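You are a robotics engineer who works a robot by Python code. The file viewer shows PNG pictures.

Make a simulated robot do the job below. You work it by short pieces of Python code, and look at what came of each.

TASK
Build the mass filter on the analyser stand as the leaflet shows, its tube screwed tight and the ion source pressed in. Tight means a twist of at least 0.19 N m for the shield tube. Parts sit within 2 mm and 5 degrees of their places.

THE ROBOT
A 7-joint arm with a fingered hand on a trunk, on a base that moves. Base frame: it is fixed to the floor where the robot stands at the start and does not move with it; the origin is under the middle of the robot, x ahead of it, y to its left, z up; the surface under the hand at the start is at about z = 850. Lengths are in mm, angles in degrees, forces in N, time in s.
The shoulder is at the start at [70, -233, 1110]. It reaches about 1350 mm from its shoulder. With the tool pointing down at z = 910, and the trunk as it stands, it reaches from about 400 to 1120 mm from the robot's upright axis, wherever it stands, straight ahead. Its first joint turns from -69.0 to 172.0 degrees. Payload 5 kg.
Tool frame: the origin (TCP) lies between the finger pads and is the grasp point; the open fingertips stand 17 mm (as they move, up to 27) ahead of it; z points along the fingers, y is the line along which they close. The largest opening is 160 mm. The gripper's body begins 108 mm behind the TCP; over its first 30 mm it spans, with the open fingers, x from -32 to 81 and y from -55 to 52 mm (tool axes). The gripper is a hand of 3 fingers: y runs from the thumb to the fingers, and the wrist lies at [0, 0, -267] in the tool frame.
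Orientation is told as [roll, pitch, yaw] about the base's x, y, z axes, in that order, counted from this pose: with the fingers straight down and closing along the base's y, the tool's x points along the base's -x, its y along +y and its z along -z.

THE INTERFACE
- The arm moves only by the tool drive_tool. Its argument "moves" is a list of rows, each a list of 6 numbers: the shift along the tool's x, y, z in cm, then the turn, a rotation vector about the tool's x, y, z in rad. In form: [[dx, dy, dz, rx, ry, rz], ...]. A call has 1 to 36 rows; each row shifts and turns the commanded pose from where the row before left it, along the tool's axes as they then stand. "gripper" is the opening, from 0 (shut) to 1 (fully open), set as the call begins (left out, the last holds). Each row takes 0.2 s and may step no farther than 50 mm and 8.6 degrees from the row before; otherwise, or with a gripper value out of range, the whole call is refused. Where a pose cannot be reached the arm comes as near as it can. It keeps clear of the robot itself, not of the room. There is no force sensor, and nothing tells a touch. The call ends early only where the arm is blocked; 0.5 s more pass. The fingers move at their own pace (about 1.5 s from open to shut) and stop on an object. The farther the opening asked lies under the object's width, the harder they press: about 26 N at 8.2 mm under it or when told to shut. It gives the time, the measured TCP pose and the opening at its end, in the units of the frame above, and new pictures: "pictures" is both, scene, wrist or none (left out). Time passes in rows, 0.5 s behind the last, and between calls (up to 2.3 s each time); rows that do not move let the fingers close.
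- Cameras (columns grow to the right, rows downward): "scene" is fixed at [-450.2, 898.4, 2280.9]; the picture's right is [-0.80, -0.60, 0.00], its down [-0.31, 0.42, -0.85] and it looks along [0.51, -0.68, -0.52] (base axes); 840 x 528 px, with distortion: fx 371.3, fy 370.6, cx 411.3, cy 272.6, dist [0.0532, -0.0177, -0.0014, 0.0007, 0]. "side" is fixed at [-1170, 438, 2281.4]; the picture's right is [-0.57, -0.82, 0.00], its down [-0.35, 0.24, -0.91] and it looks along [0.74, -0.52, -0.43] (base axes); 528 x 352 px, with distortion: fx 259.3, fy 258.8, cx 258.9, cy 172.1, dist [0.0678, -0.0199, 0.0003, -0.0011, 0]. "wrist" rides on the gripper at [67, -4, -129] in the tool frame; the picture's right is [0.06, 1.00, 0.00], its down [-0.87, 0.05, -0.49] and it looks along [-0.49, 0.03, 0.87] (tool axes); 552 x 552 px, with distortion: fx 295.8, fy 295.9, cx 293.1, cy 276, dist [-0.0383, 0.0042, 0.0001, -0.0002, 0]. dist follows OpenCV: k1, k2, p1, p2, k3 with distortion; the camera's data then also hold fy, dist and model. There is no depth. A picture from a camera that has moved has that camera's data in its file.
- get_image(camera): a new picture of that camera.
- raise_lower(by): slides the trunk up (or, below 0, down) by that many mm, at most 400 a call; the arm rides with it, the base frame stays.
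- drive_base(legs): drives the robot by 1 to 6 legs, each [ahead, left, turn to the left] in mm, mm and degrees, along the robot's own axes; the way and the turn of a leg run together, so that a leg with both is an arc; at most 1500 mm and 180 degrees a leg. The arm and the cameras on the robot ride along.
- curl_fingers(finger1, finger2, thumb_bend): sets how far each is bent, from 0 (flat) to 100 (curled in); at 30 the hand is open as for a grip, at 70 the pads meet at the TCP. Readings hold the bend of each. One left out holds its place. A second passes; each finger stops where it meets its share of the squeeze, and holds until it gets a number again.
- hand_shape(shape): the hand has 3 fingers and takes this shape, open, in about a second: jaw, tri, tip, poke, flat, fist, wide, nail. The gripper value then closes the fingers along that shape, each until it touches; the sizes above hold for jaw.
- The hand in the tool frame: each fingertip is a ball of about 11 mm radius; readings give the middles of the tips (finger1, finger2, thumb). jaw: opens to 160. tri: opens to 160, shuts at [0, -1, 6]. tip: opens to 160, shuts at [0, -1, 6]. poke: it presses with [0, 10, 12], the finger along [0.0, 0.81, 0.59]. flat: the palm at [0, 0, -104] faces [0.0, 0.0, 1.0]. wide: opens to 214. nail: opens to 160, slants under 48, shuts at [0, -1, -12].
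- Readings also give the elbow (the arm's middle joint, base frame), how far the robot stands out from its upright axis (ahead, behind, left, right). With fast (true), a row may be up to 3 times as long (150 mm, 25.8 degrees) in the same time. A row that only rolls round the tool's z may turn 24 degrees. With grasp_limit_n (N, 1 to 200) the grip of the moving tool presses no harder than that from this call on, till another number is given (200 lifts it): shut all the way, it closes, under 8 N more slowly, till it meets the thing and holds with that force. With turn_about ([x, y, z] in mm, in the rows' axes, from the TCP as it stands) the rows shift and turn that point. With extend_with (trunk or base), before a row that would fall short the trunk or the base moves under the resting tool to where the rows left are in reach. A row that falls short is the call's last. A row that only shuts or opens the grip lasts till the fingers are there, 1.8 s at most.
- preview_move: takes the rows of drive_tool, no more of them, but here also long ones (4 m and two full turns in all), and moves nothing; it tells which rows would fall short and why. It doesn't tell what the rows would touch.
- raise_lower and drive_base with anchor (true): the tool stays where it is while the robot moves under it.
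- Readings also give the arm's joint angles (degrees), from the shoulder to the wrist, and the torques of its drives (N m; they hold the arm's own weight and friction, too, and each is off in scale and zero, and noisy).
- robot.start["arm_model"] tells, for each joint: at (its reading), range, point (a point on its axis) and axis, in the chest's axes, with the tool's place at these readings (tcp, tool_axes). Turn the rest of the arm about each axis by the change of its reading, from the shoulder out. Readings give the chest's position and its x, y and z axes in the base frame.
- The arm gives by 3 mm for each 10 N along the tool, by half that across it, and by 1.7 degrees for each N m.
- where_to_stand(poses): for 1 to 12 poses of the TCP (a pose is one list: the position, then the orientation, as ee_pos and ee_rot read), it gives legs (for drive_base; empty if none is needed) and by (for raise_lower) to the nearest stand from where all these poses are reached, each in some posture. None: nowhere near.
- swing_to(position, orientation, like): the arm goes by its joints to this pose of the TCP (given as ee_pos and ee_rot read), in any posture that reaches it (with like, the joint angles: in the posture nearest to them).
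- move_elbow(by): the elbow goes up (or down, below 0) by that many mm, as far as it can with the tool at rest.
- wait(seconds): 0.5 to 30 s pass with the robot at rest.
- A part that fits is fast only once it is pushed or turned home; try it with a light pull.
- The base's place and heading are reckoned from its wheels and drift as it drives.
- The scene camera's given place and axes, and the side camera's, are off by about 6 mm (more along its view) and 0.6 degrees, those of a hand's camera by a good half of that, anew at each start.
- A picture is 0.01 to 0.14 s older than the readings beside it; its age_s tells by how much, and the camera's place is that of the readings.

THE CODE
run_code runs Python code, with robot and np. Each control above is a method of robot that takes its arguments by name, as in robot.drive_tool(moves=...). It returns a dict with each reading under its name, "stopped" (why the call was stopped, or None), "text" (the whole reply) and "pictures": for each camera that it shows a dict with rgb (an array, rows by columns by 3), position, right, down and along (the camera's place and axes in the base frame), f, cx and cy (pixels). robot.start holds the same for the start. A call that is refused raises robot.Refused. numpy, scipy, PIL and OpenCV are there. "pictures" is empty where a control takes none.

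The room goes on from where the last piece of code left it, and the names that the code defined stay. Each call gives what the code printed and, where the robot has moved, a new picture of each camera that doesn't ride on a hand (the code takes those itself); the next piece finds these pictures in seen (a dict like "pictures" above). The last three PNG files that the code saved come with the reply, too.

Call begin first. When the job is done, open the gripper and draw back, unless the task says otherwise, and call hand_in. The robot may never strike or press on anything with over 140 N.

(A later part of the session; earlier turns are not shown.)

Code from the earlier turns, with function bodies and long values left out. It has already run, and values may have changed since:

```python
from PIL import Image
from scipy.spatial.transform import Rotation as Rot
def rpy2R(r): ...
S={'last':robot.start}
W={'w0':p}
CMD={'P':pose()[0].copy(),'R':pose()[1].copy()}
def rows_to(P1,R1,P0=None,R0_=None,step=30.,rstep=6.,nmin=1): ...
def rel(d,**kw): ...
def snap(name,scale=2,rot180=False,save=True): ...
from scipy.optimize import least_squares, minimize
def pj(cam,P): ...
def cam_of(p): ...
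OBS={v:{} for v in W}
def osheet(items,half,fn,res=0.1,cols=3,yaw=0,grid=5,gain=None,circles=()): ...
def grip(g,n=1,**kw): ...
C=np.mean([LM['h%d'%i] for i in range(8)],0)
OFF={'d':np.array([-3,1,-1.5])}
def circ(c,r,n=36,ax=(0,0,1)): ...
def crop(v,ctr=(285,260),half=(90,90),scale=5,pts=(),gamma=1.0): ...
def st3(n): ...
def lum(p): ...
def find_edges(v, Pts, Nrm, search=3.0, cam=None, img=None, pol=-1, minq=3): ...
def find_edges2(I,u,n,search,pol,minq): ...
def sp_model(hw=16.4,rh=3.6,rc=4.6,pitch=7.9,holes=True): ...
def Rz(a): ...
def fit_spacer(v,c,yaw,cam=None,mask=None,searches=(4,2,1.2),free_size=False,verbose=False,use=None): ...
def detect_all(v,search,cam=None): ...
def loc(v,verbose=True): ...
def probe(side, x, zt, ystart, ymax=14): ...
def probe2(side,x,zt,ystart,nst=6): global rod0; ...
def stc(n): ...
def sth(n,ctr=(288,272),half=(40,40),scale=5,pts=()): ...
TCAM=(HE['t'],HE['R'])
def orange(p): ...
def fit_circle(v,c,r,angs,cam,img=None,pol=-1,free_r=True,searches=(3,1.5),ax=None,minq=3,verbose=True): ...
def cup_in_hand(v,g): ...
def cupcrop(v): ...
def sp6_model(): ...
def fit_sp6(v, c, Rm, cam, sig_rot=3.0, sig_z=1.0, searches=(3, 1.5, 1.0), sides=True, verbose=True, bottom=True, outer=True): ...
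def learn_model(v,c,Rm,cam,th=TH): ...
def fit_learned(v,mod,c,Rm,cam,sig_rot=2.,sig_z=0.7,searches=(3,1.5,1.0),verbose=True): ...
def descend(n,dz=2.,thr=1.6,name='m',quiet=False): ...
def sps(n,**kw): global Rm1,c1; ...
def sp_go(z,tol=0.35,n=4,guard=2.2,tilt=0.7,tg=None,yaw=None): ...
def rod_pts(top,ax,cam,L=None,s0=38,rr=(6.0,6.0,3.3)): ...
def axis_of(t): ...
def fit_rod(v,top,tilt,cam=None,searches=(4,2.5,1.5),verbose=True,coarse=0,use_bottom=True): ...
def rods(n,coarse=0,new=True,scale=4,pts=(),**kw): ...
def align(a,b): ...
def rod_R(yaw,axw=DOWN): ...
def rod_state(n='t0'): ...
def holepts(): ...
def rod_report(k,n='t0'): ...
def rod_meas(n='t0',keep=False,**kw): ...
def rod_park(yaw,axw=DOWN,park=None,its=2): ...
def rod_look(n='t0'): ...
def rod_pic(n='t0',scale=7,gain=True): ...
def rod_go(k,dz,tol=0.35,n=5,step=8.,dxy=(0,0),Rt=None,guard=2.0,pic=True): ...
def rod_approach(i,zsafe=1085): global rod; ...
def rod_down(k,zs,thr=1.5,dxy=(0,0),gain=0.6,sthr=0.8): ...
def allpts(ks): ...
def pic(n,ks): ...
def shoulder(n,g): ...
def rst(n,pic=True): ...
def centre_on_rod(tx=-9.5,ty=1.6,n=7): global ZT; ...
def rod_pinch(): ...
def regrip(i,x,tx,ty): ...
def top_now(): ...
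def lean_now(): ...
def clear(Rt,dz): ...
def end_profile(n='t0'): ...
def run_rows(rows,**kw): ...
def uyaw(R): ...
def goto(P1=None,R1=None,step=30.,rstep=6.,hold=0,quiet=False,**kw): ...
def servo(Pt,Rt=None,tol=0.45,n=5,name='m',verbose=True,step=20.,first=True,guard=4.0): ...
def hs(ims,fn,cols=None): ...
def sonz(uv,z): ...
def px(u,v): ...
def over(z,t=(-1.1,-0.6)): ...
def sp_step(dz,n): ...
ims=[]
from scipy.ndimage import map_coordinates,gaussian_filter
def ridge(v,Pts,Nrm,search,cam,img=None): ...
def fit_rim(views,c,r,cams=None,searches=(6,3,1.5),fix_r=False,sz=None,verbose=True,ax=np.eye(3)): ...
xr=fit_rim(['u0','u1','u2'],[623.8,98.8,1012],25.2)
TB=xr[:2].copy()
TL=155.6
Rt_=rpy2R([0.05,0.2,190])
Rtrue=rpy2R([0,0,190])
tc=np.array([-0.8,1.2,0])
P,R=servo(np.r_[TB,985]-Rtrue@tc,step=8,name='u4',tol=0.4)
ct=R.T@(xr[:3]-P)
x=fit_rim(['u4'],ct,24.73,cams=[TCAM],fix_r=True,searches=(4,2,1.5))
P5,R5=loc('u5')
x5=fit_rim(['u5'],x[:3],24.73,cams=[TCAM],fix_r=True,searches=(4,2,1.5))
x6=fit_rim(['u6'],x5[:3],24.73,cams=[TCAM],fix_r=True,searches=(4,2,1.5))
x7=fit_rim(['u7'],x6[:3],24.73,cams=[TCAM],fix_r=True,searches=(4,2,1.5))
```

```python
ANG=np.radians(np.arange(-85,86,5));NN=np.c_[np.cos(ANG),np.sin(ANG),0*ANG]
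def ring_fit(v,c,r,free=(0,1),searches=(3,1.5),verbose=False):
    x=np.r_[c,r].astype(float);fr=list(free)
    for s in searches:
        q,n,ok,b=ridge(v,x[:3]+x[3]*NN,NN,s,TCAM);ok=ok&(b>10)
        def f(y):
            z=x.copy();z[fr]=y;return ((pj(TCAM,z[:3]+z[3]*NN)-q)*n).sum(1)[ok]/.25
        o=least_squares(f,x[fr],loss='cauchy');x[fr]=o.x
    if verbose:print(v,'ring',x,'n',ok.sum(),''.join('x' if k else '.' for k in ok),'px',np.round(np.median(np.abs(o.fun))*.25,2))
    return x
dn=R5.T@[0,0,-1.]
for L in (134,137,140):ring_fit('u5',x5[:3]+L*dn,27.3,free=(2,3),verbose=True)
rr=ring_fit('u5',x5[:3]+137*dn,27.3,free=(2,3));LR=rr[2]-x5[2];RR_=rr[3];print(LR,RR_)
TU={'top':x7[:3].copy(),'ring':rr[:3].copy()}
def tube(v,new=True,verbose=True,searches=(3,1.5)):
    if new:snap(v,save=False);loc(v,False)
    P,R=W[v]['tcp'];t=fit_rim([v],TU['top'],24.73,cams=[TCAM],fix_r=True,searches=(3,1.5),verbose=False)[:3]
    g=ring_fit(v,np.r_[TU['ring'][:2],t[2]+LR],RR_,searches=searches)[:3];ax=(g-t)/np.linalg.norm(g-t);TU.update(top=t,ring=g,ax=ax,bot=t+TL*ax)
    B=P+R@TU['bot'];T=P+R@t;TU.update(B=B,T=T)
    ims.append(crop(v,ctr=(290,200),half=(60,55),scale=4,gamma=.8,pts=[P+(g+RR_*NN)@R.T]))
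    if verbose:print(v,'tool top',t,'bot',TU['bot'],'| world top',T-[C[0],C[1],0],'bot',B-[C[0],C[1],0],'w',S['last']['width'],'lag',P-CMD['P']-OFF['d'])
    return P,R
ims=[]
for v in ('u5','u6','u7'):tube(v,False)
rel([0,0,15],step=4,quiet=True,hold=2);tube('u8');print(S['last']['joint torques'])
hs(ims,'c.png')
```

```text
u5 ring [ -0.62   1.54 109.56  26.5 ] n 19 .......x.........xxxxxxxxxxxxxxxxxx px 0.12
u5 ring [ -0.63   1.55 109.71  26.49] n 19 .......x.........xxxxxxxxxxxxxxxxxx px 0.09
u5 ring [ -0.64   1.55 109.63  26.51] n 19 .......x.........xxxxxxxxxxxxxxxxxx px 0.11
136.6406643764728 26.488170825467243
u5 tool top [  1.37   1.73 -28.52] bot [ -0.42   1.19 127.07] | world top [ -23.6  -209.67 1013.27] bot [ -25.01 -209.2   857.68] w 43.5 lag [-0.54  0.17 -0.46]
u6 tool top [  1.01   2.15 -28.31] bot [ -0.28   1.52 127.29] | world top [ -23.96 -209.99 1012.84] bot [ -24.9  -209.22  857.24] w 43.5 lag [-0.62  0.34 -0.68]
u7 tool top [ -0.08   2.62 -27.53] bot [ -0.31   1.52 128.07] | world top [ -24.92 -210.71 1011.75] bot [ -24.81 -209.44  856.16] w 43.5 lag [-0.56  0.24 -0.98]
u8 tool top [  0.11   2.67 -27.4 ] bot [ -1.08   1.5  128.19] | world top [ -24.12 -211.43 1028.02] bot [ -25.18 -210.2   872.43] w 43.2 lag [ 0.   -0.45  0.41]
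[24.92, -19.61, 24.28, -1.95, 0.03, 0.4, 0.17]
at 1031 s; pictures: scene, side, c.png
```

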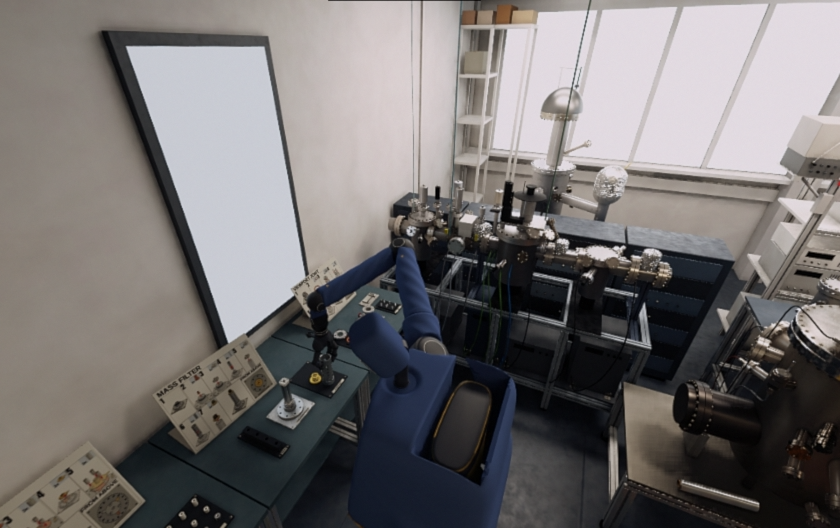

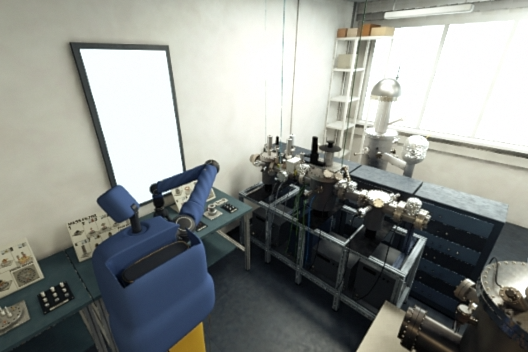

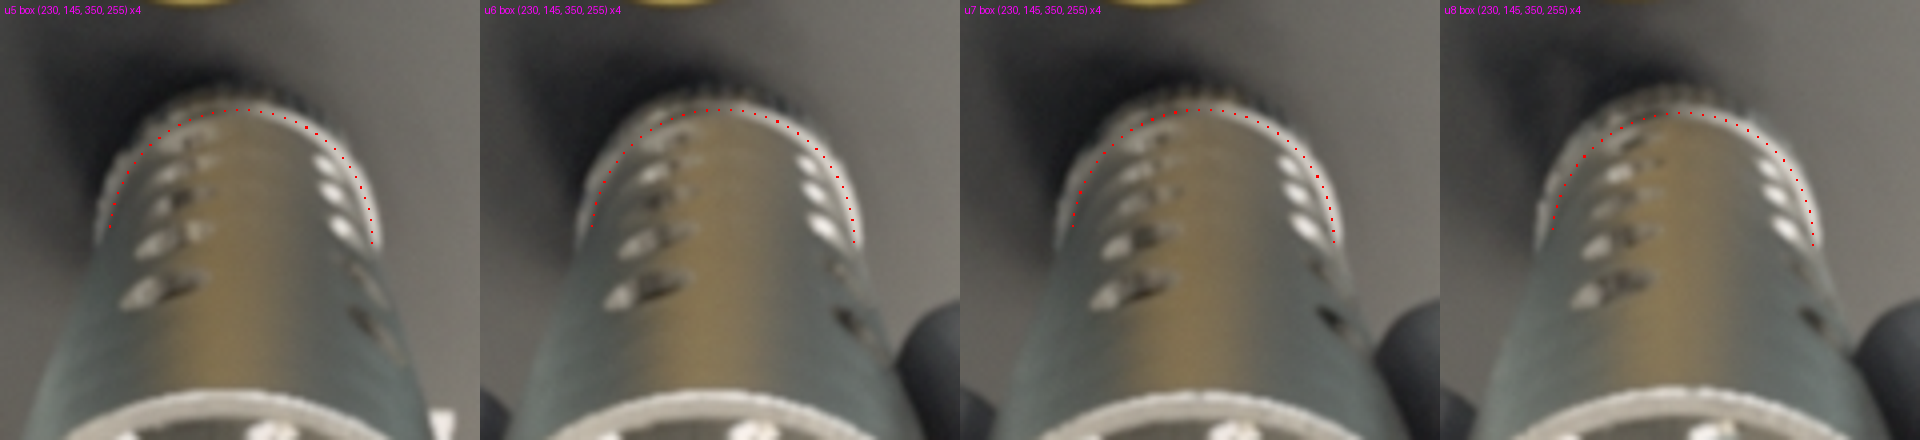

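```python
RR_=27.3;LR=135.0
Pa=np.r_[CMD['P'][:2],1195];Pb=np.r_[C[:2],1195]-Rtrue@[-0.8,1,0]-OFF['d']
rows=rows_to(Pa,CMD['R'],step=30)+rows_to(Pb,CMD['R'],P0=Pa,step=30)
print(robot.preview_move(moves=rows)['text'])
ims=[]
goto(Pa,step=12,hold=1);tube('u9')
goto(Pb,step=10,hold=3);tube('u10');print(S['last']['joint angles'],S['last']['joint torques'],''.join(k[0] for k in OBS['u10']))
hs(ims,'c.png');Image.fromarray(W['u10']['rgb']).resize((1104,1104),Image.LANCZOS).save('u10.png')
```

```text
every row is in reach
fingertips at the last pose, as now bent (base frame): [[670.0, 280.0, 1190.0], [640.0, 276.0, 1189.0], [644.0, 341.0, 1191.0]]
 t 1035.2 pos [622.6, 99.3, 1193.9] rot [-0.1, 0.1, -170.5] w 43.2 err [-1.77  2.51 -1.1 ] [ 0.13  0.12 -0.5 ] 
u9 tool top [  0.11   2.73 -27.32] bot [  0.03  -0.92 128.24] | world top [ -25.5  -210.2  1222.63] bot [ -25.97 -206.19 1067.08] w 43.2 lag [-1.4   0.87  0.14]
 t 1040.2 pos [650.0, 307.8, 1196.8] rot [-0.1, 0.1, -170.5] w 43.1 err [0.39 1.57 1.98] [ 0.13  0.12 -0.5 ] 
u10 tool top [ -1.48   2.21 -24.67] bot [  0.96  -1.85 130.86] | world top [  -0.46   -0.75 1221.25] bot [   1.57    3.91 1065.73] w 43.1 lag [0.06 0.59 1.59]
[129.1, 34.1, -119.5, 113.2, -72.2, 26.5, -102.7] [29.54, -12.4, 23.95, -5.89, 0.15, 0.21, 0.23] hhhhhhtttrr
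at 1040 s; pictures: scene, side, c.png, u10.png
```

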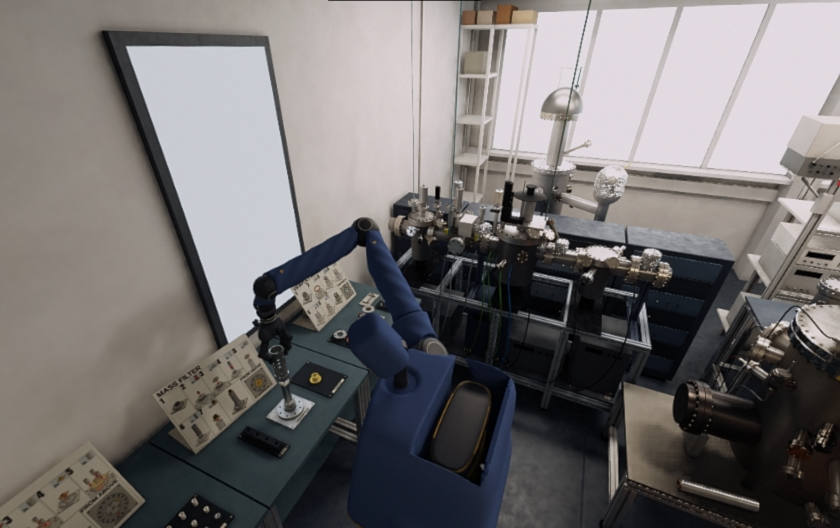

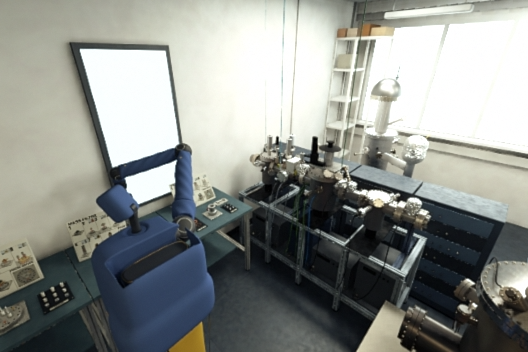

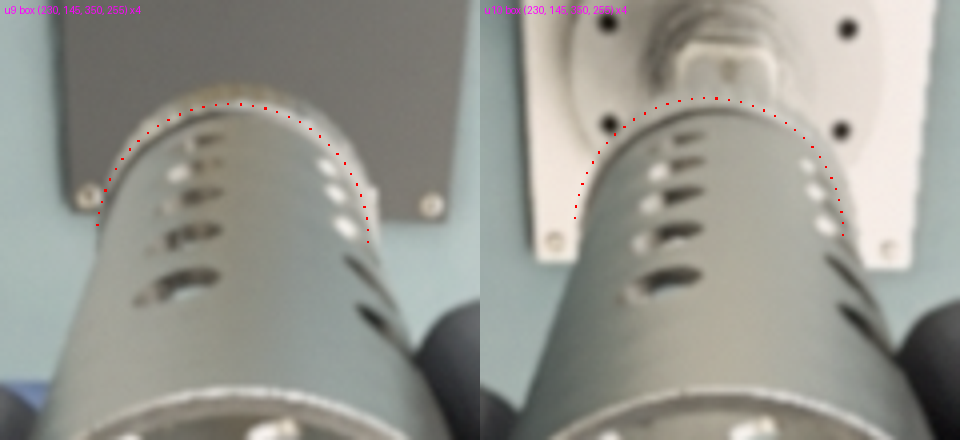

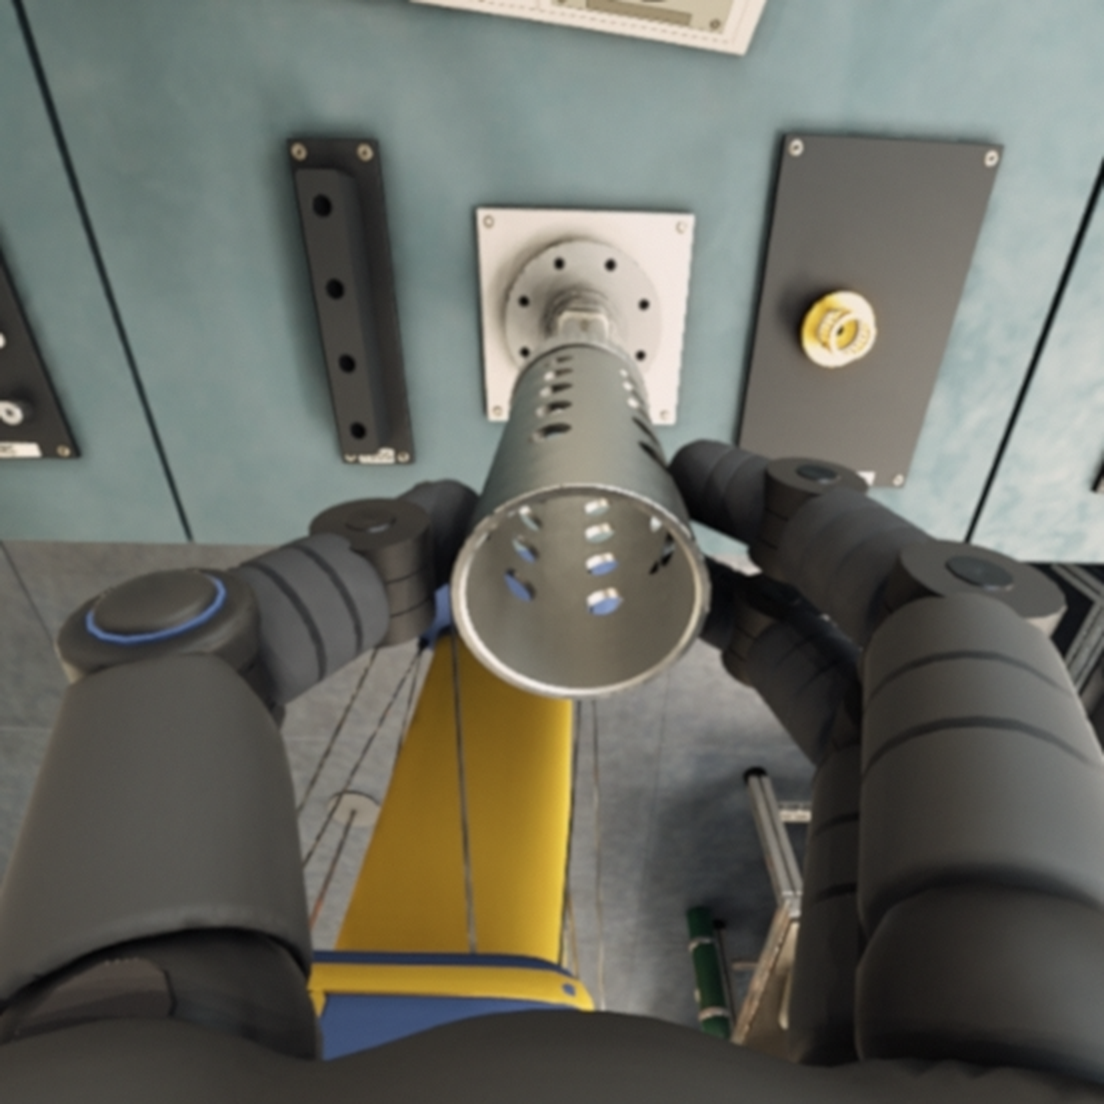

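```python
def tcrop(v,top,bot,ctr=(290,205),half=(55,50),scale=6,gamma=.8,extra=()):
    P,R=W[v]['tcp'];top=np.array(top,float);bot=np.array(bot,float);ax=(bot-top)/np.linalg.norm(bot-top)
    an=np.radians(np.arange(-100,101,6));N=np.c_[np.cos(an),np.sin(an),0*an]
    a=[top+TL*ax+28.5*N,top+(TL-20)*ax+26*N]
    o=TCAM[0];d=(o-top)[:2];D=np.linalg.norm(d);a0=np.arctan2(d[1],d[0]);sil=[]
    for L in np.arange(0,136,4):
        c=top+L*ax;d=(o-c)[:2];D=np.linalg.norm(d);a0=np.arctan2(d[1],d[0])
        for sg in(-1,1):
            t=a0+sg*np.arccos(26/D);sil.append(c+26*np.array([np.cos(t),np.sin(t),0]))
    a+=[np.array(sil),np.vstack([circ(top,26,60),circ(top,23.5,60)])]
    return crop(v,ctr=ctr,half=half,scale=scale,gamma=gamma,pts=[P+q@R.T for q in a]+list(extra))
top0=[-0.1,2.4,-27.5];bot0=[-0.3,0.8,128]
hs([tcrop(v,top0,bot0) for v in ('u7','u8','u9','u10')],'c.png',cols=2)
hs([tcrop(v,top0,bot0,ctr=(290,295),half=(72,62),scale=5) for v in ('u7','u10')],'c2.png',cols=2)
```

```text
at 1040 s; pictures: c.png, c2.png
```

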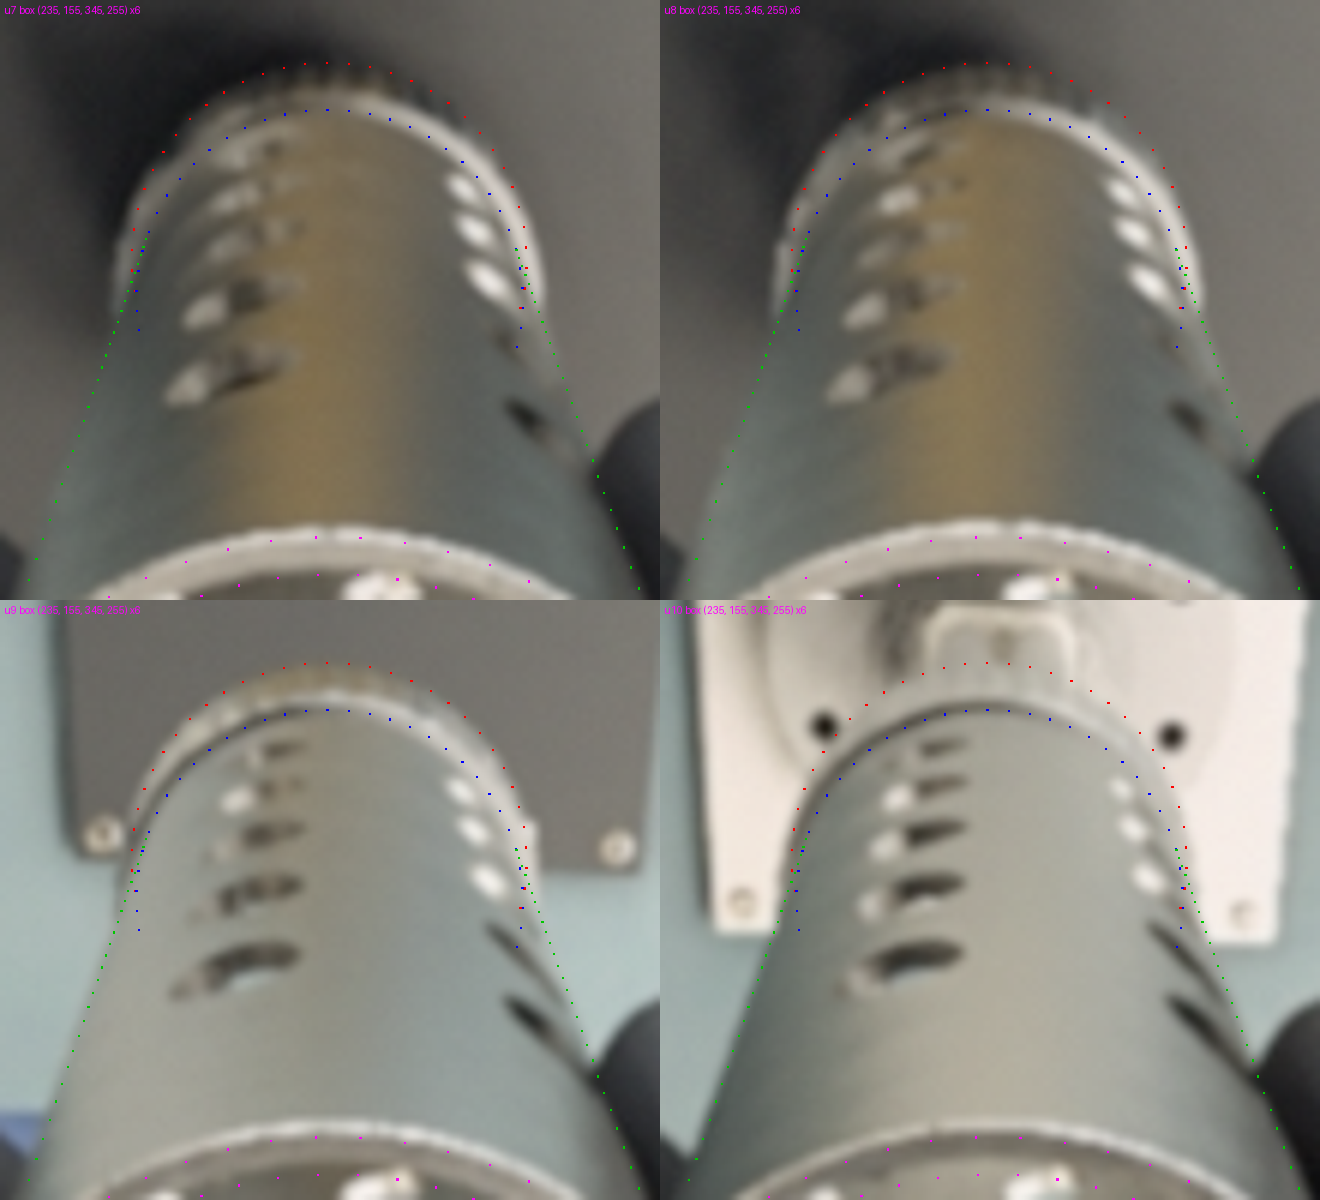

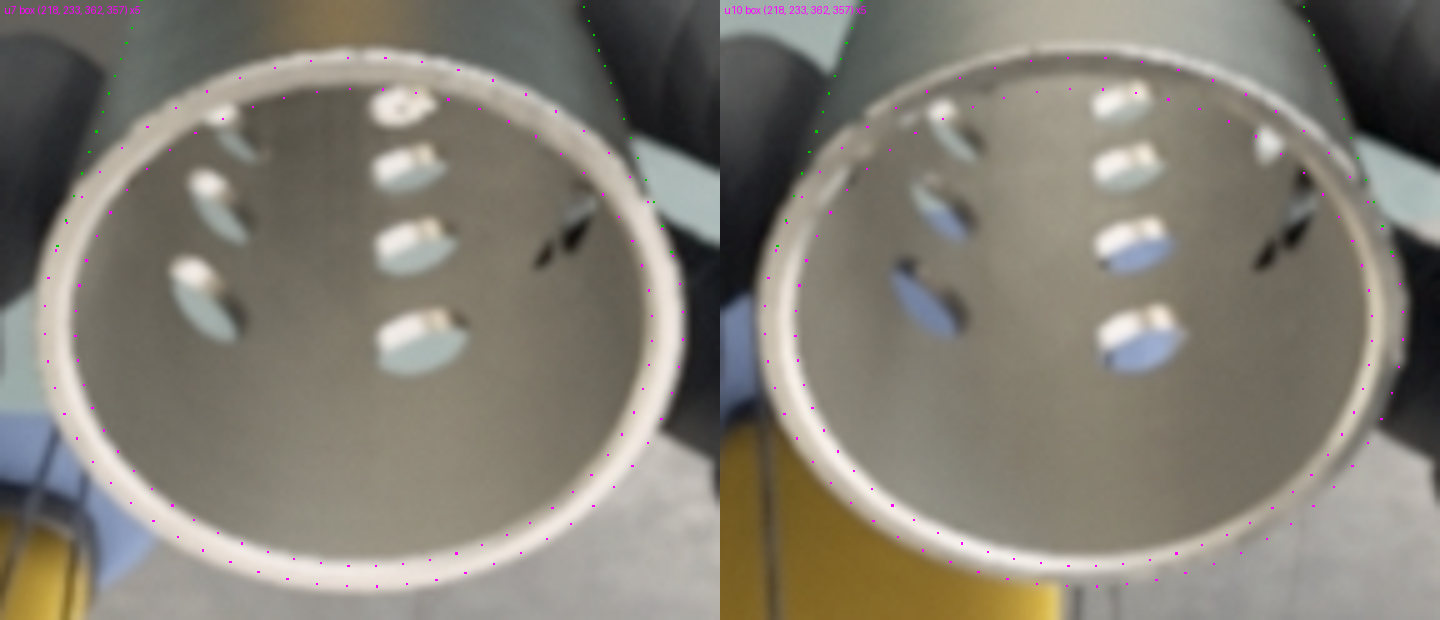

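```python
top0=np.array([0.0,2.3,-26.3]);bot0=np.array([-0.2,0.8,129.3])
def Rvert(yaw):
    ax=(bot0-top0)/np.linalg.norm(bot0-top0);Rf=rpy2R([0,0,yaw]);a=Rf@ax;rv=np.cross(a,[0,0,-1.]);return Rot.from_rotvec(rv).as_matrix()@Rf
def rerr(v): return W[v]['tcp'][1]@W[v]['cmd'][1].T
def tinfo(v):
    P,R=W[v]['tcp'];o=np.array([C[0],C[1],0]);print('  ',v,'bot',P+R@bot0-o,'top',P+R@top0-o,'lag',P-CMD['P']-OFF['d'],'w',S['last']['width'],'tq',S['last']['joint torques'])
def tgo(zb,yaw=189.5,v='tb',tol=0.4,step=6,guard=3,n=4,tg=None):
    Rt=Rvert(yaw);tg=C[:2] if tg is None else tg
    servo(np.r_[tg,zb]-Rt@bot0,rerr(v).T@Rt,name=v,tol=tol,step=step,guard=guard,n=n);tinfo(v);ims.append(tcrop(v,top0,bot0,ctr=(290,195),half=(55,55),scale=4))
W['tb']=W['u10'];OFF['d']=np.array([1.2,2.9,0.8]);ims=[]
tgo(1052);tgo(1045)
for i in range(3):
    rel([0,0,-3],quiet=True,hold=1);snap('tb',save=False);loc('tb',False);tinfo('tb');ims.append(tcrop('tb',top0,bot0,ctr=(290,195),half=(55,55),scale=4))
    if (W['tb']['tcp'][0]-CMD['P']-OFF['d'])[2]>1.8:break
hs(ims,'c.png',cols=3)
```

```text
servo tb 3 err [-0.03  0.04  1.22] rpy [   0.5     0.31 -170.22] off [1.59 4.18 1.78] hhhhhhtttrr
   tb bot [   0.49    0.24 1053.22] top [  -0.12    0.   1208.82] lag [-0.02  0.31  0.61] w 43.1 tq [30.17, -10.31, 23.81, -4.54, -0.14, 0.2, 0.22]
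servo tb 3 err [ 0.57 -0.11 -0.19] rpy [   0.67   -0.32 -170.72] off [0.89 3.73 1.11] hhhhhhtttrr
   tb bot [  -0.26   -0.53 1044.82] top [   0.73   -0.03 1200.42] lag [ 0.   -0.04 -0.14] w 43.1 tq [29.73, -11.78, 23.49, -5.13, -0.11, 0.34, 0.17]
   tb bot [  -0.45   -0.62 1041.55] top [   0.56   -0.11 1197.16] lag [-0.17 -0.12 -0.4 ] w 43.1 tq [31.57, -10.67, 23.53, -5.32, -0.16, 0.4, 0.22]
   tb bot [  -0.33   -0.74 1039.6 ] top [   0.58   -0.26 1195.2 ] lag [-0.14 -0.27  0.64] w 43.1 tq [30.46, -10.22, 23.07, -5.32, -0.2, 0.28, 0.16]
   tb bot [   0.17   -0.59 1035.9 ] top [   1.     -0.06 1191.51] lag [ 0.3  -0.08 -0.05] w 43.1 tq [29.7, -11.73, 23.26, -5.32, -0.21, 0.34, 0.2]
at 1048 s; pictures: scene, side, c.png
```

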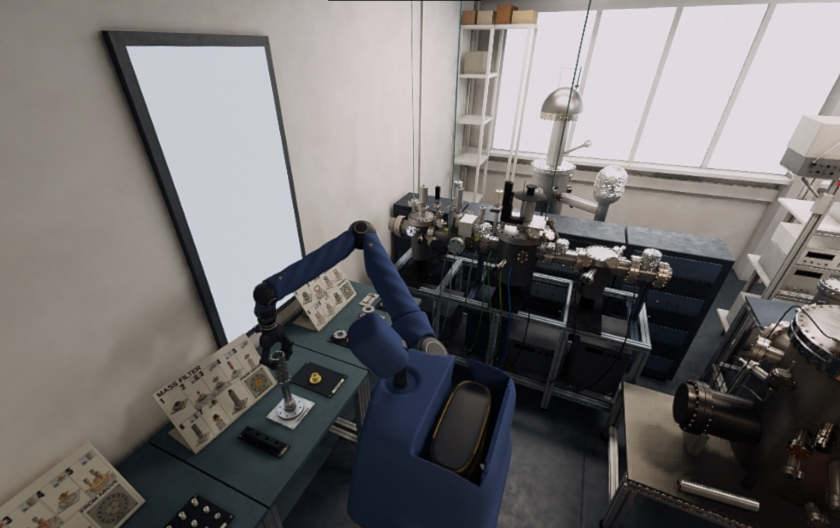

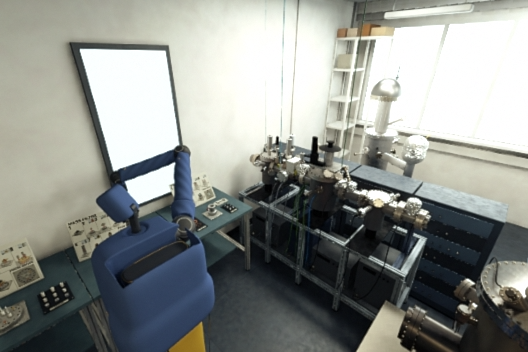

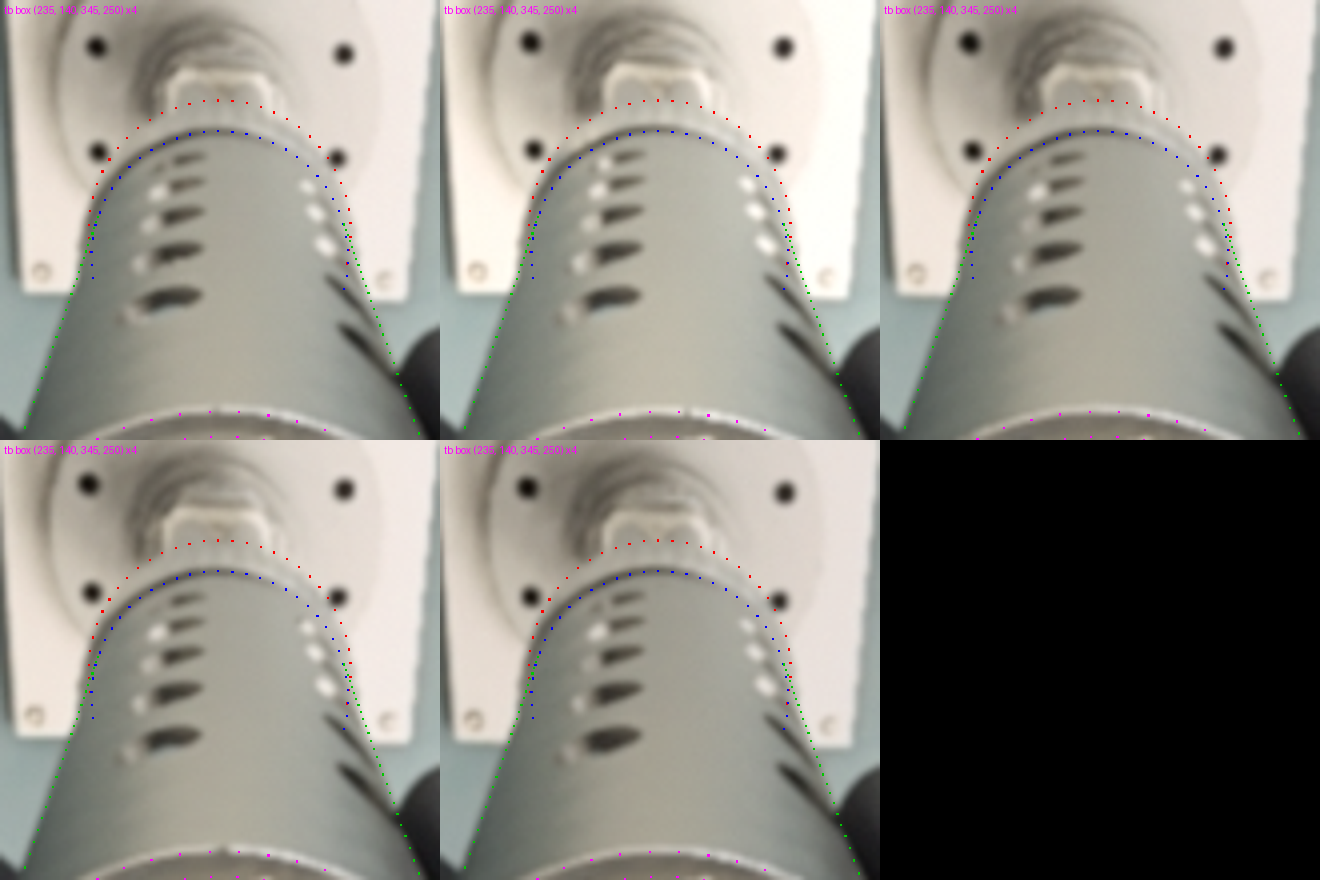

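```python
ims=[]
RE=[rerr('tb')]
def tdown(zb,step=4,gain=0.7,rot=True,yaw=189.5,pic=True):
    P,R=W['tb']['tcp'];Rt=Rvert(yaw);Rn=CMD['R']
    if rot: Rn=Rot.from_rotvec(0.5*Rot.from_matrix(Rt@R.T).as_rotvec()).as_matrix()@CMD['R']
    Rp=Rn@CMD['R'].T@R;e=np.r_[C[:2],zb]-(P+Rp@bot0)
    goto(CMD['P']+e*[gain,gain,1],Rn,step=step,quiet=True,hold=2);snap('tb',save=False);loc('tb',False);tinfo('tb')
    if pic:ims.append(tcrop('tb',top0,bot0,ctr=(290,195),half=(55,55),scale=4))
    return (W['tb']['tcp'][0]-CMD['P']-OFF['d'])
for zb in (1025,1005,985,965,945,928):
    lag=tdown(zb)
    if lag[2]>2.2:print('lag!');break
    OFF['d']=OFF['d']+0.4*lag
hs(ims,'c.png',cols=3);Image.fromarray(W['tb']['rgb']).resize((1104,1104),Image.LANCZOS).save('tb.png')
```

```text
tb bot [   0.61   -0.04 1025.39] top [   0.63   -0.54 1181.  ] lag [ 0.41 -0.64  0.35] w 43.1 tq [30.22, -10.78, 23.49, -4.76, -0.12, 0.29, 0.19]
   tb bot [  -0.53    0.5  1005.16] top [  -0.97    1.13 1160.77] lag [-0.83  0.92  0.36] w 43.1 tq [30.83, -11.22, 23.59, -4.14, -0.14, 0.38, 0.24]
   tb bot [  1.48  -1.68 984.17] top [   1.13   -1.22 1139.77] lag [ 1.07 -1.23 -0.62] w 43.1 tq [31.87, -10.82, 24.51, -4.57, -0.11, 0.38, 0.18]
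   tb bot [ -1.     0.32 964.74] top [  -0.92    0.75 1120.34] lag [-0.53  0.19 -0.64] w 43.1 tq [33.0, -8.71, 22.73, -3.87, -0.14, 0.33, 0.11]
   tb bot [ -0.02   0.29 945.63] top [  -0.04    0.72 1101.23] lag [-0.09  0.43  0.24] w 43.1 tq [31.72, -10.03, 24.14, -3.67, -0.14, 0.37, 0.15]
   tb bot [ -0.21   0.61 928.12] top [  -0.08    0.68 1083.72] lag [-0.15  0.61  0.26] w 42.0 tq [32.41, -9.69, 24.01, -3.0, -0.1, 0.21, 0.31]
at 1057 s; pictures: scene, side, c.png, tb.png
```

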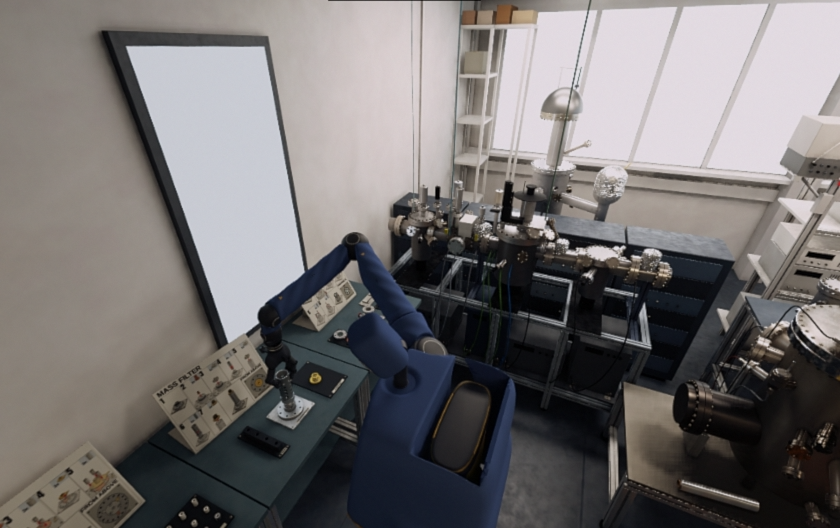

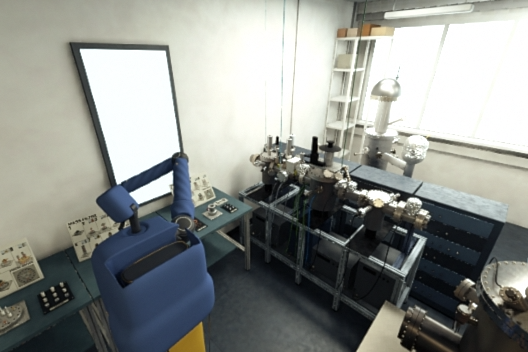

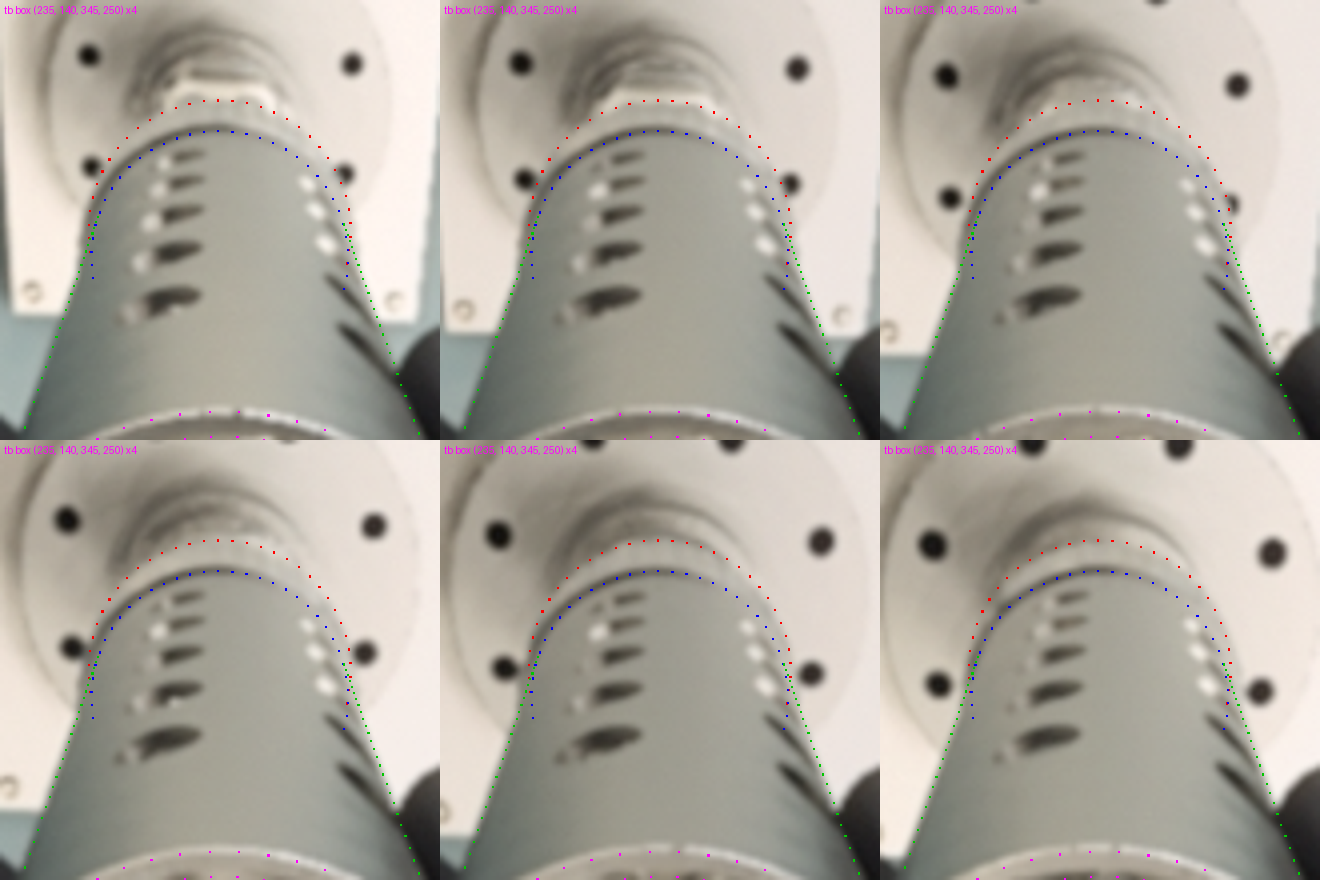

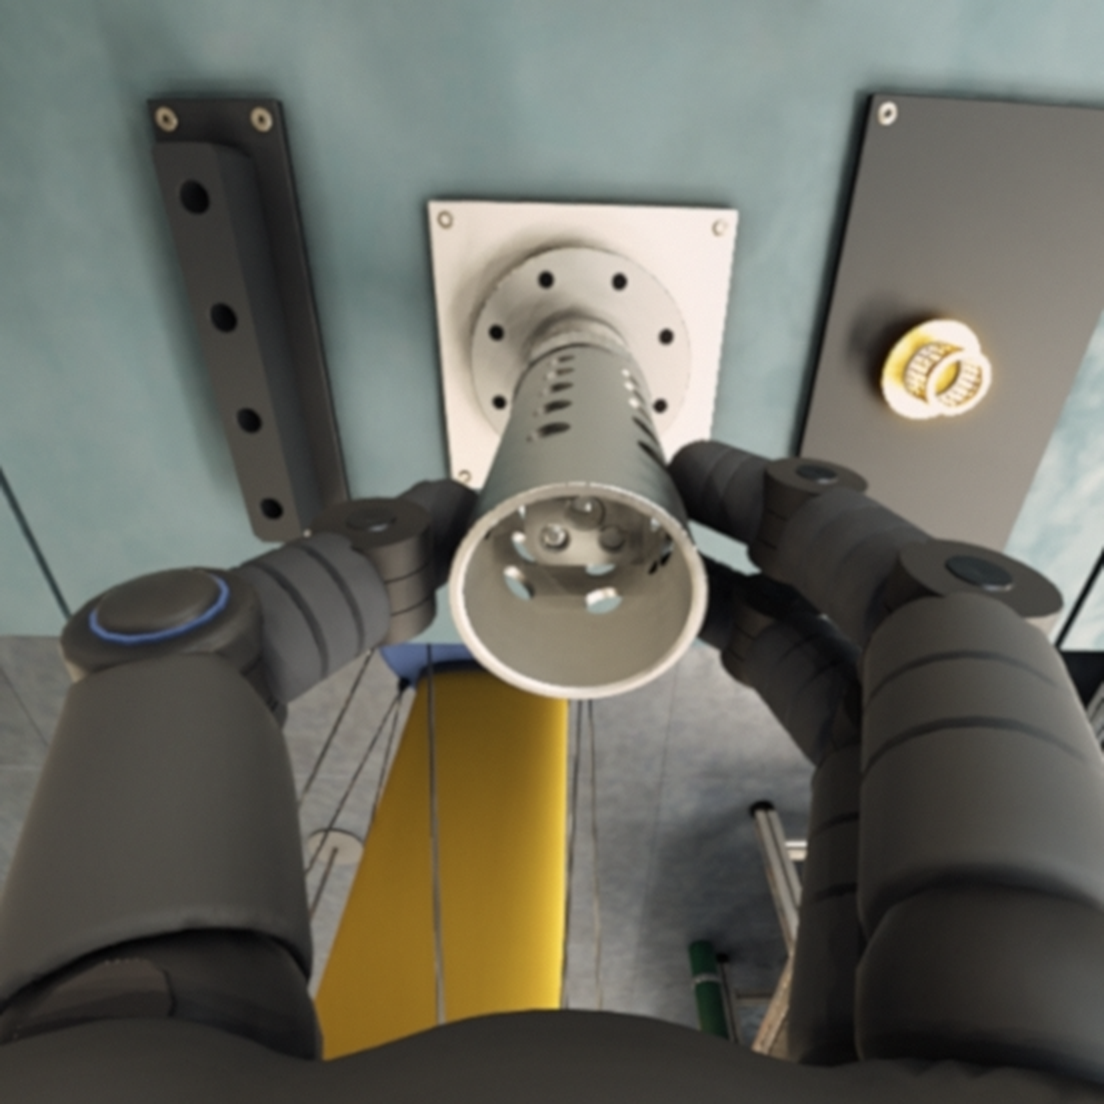

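```python
def rimz(v):
    # outer edge of near arc / inner edge of far arc, in pixel rows near the middle column
    I=lum(W[v])[:,283:297].mean(1);g=np.gradient(gaussian_filter(I,0.6))
    def pk(a,b,s):
        j=a+np.argmax(s*g[a:b]);y=s*g[j-1:j+2];return j+0.5*(y[0]-y[2])/(y[0]-2*y[1]+y[2])
    return np.round([pk(225,256,1),pk(330,365,1)],2)
print([rimz(v) for v in ('u7','u8','u9','u10','tb')])
ims=[]
for zb in (921,917,914,912,910,908,906,904,902,900):
    lag=tdown(zb,step=3,gain=0.6,rot=False);print('        rim rows',rimz('tb'))
    if lag[2]>1.5:print('lag!');break
    OFF['d']=OFF['d']+0.2*lag*[1,1,0]
hs(ims[-6:],'c.png',cols=3);Image.fromarray(W['tb']['rgb']).resize((1104,1104),Image.LANCZOS).save('tb.png')
```

```text
[array([242.36, 344.77]), array([241.31, 344.16]), array([240.92, 343.92]), array([247.72, 343.73]), array([240.1 , 343.14])]
   tb bot [  0.69   0.59 920.78] top [   0.8     0.45 1076.39] lag [ 0.67  0.54 -0.06] w 42.0 tq [31.67, -9.69, 23.54, -3.74, -0.21, 0.46, 0.18]
        rim rows [239.68 343.03]
   tb bot [  0.45  -0.16 916.7 ] top [   0.39   -0.16 1072.31] lag [ 0.56  0.15 -0.35] w 42.0 tq [30.73, -8.23, 24.05, -2.59, -0.31, 0.32, 0.18]
        rim rows [240.09 343.12]
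   tb bot [ -0.2   -0.21 914.42] top [  -0.03   -0.24 1070.03] lag [ 0.26 -0.05  0.06] w 42.0 tq [32.3, -9.47, 23.41, -3.18, -0.16, 0.36, 0.22]
        rim rows [239.97 343.09]
   tb bot [ -0.29  -0.55 911.7 ] top [  -0.29   -0.69 1067.31] lag [-0.14 -0.59 -0.23] w 42.0 tq [32.41, -9.85, 23.53, -2.43, -0.21, 0.28, 0.25]
        rim rows [240.08 343.11]
   tb bot [ -0.02  -0.08 910.17] top [   0.08   -0.08 1065.78] lag [ 0.06 -0.23 -0.06] w 42.0 tq [32.93, -9.14, 23.7, -2.51, -0.24, 0.41, 0.18]
        rim rows [239.97 343.08]
   tb bot [  0.2    0.64 907.97] top [   0.24    0.51 1063.58] lag [ 0.22  0.39 -0.09] w 42.0 tq [33.19, -8.5, 23.94, -3.35, -0.13, 0.29, 0.27]
        rim rows [239.99 343.07]
   tb bot [  0.12  -0.01 905.84] top [   0.23   -0.03 1061.44] lag [ 0.27  0.13 -0.26] w 42.0 tq [31.98, -8.52, 23.6, -2.01, -0.3, 0.3, 0.31]
        rim rows [239.88 343.05]
   tb bot [  0.08  -0.55 904.54] top [   0.34   -0.84 1060.14] lag [ 0.37 -0.66  0.28] w 42.0 tq [31.98, -8.06, 23.22, -2.93, -0.49, 0.27, 0.18]
        rim rows [239.98 343.07]
   tb bot [  0.4    0.1  901.15] top [   0.61   -0.03 1056.76] lag [ 0.63 -0.08 -0.56] w 42.0 tq [32.26, -8.19, 24.22, -2.93, -0.47, 0.22, 0.26]
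        rim rows [250.54 343.02]
   tb bot [  0.13  -0.42 900.09] top [   0.13   -0.75 1055.7 ] lag [ 0.3  -0.68 -0.47] w 42.0 tq [32.18, -9.15, 22.75, -2.83, -0.56, 0.24, 0.04]
        rim rows [250.66 343.02]
at 1064 s; pictures: scene, side, c.png, tb.png
```

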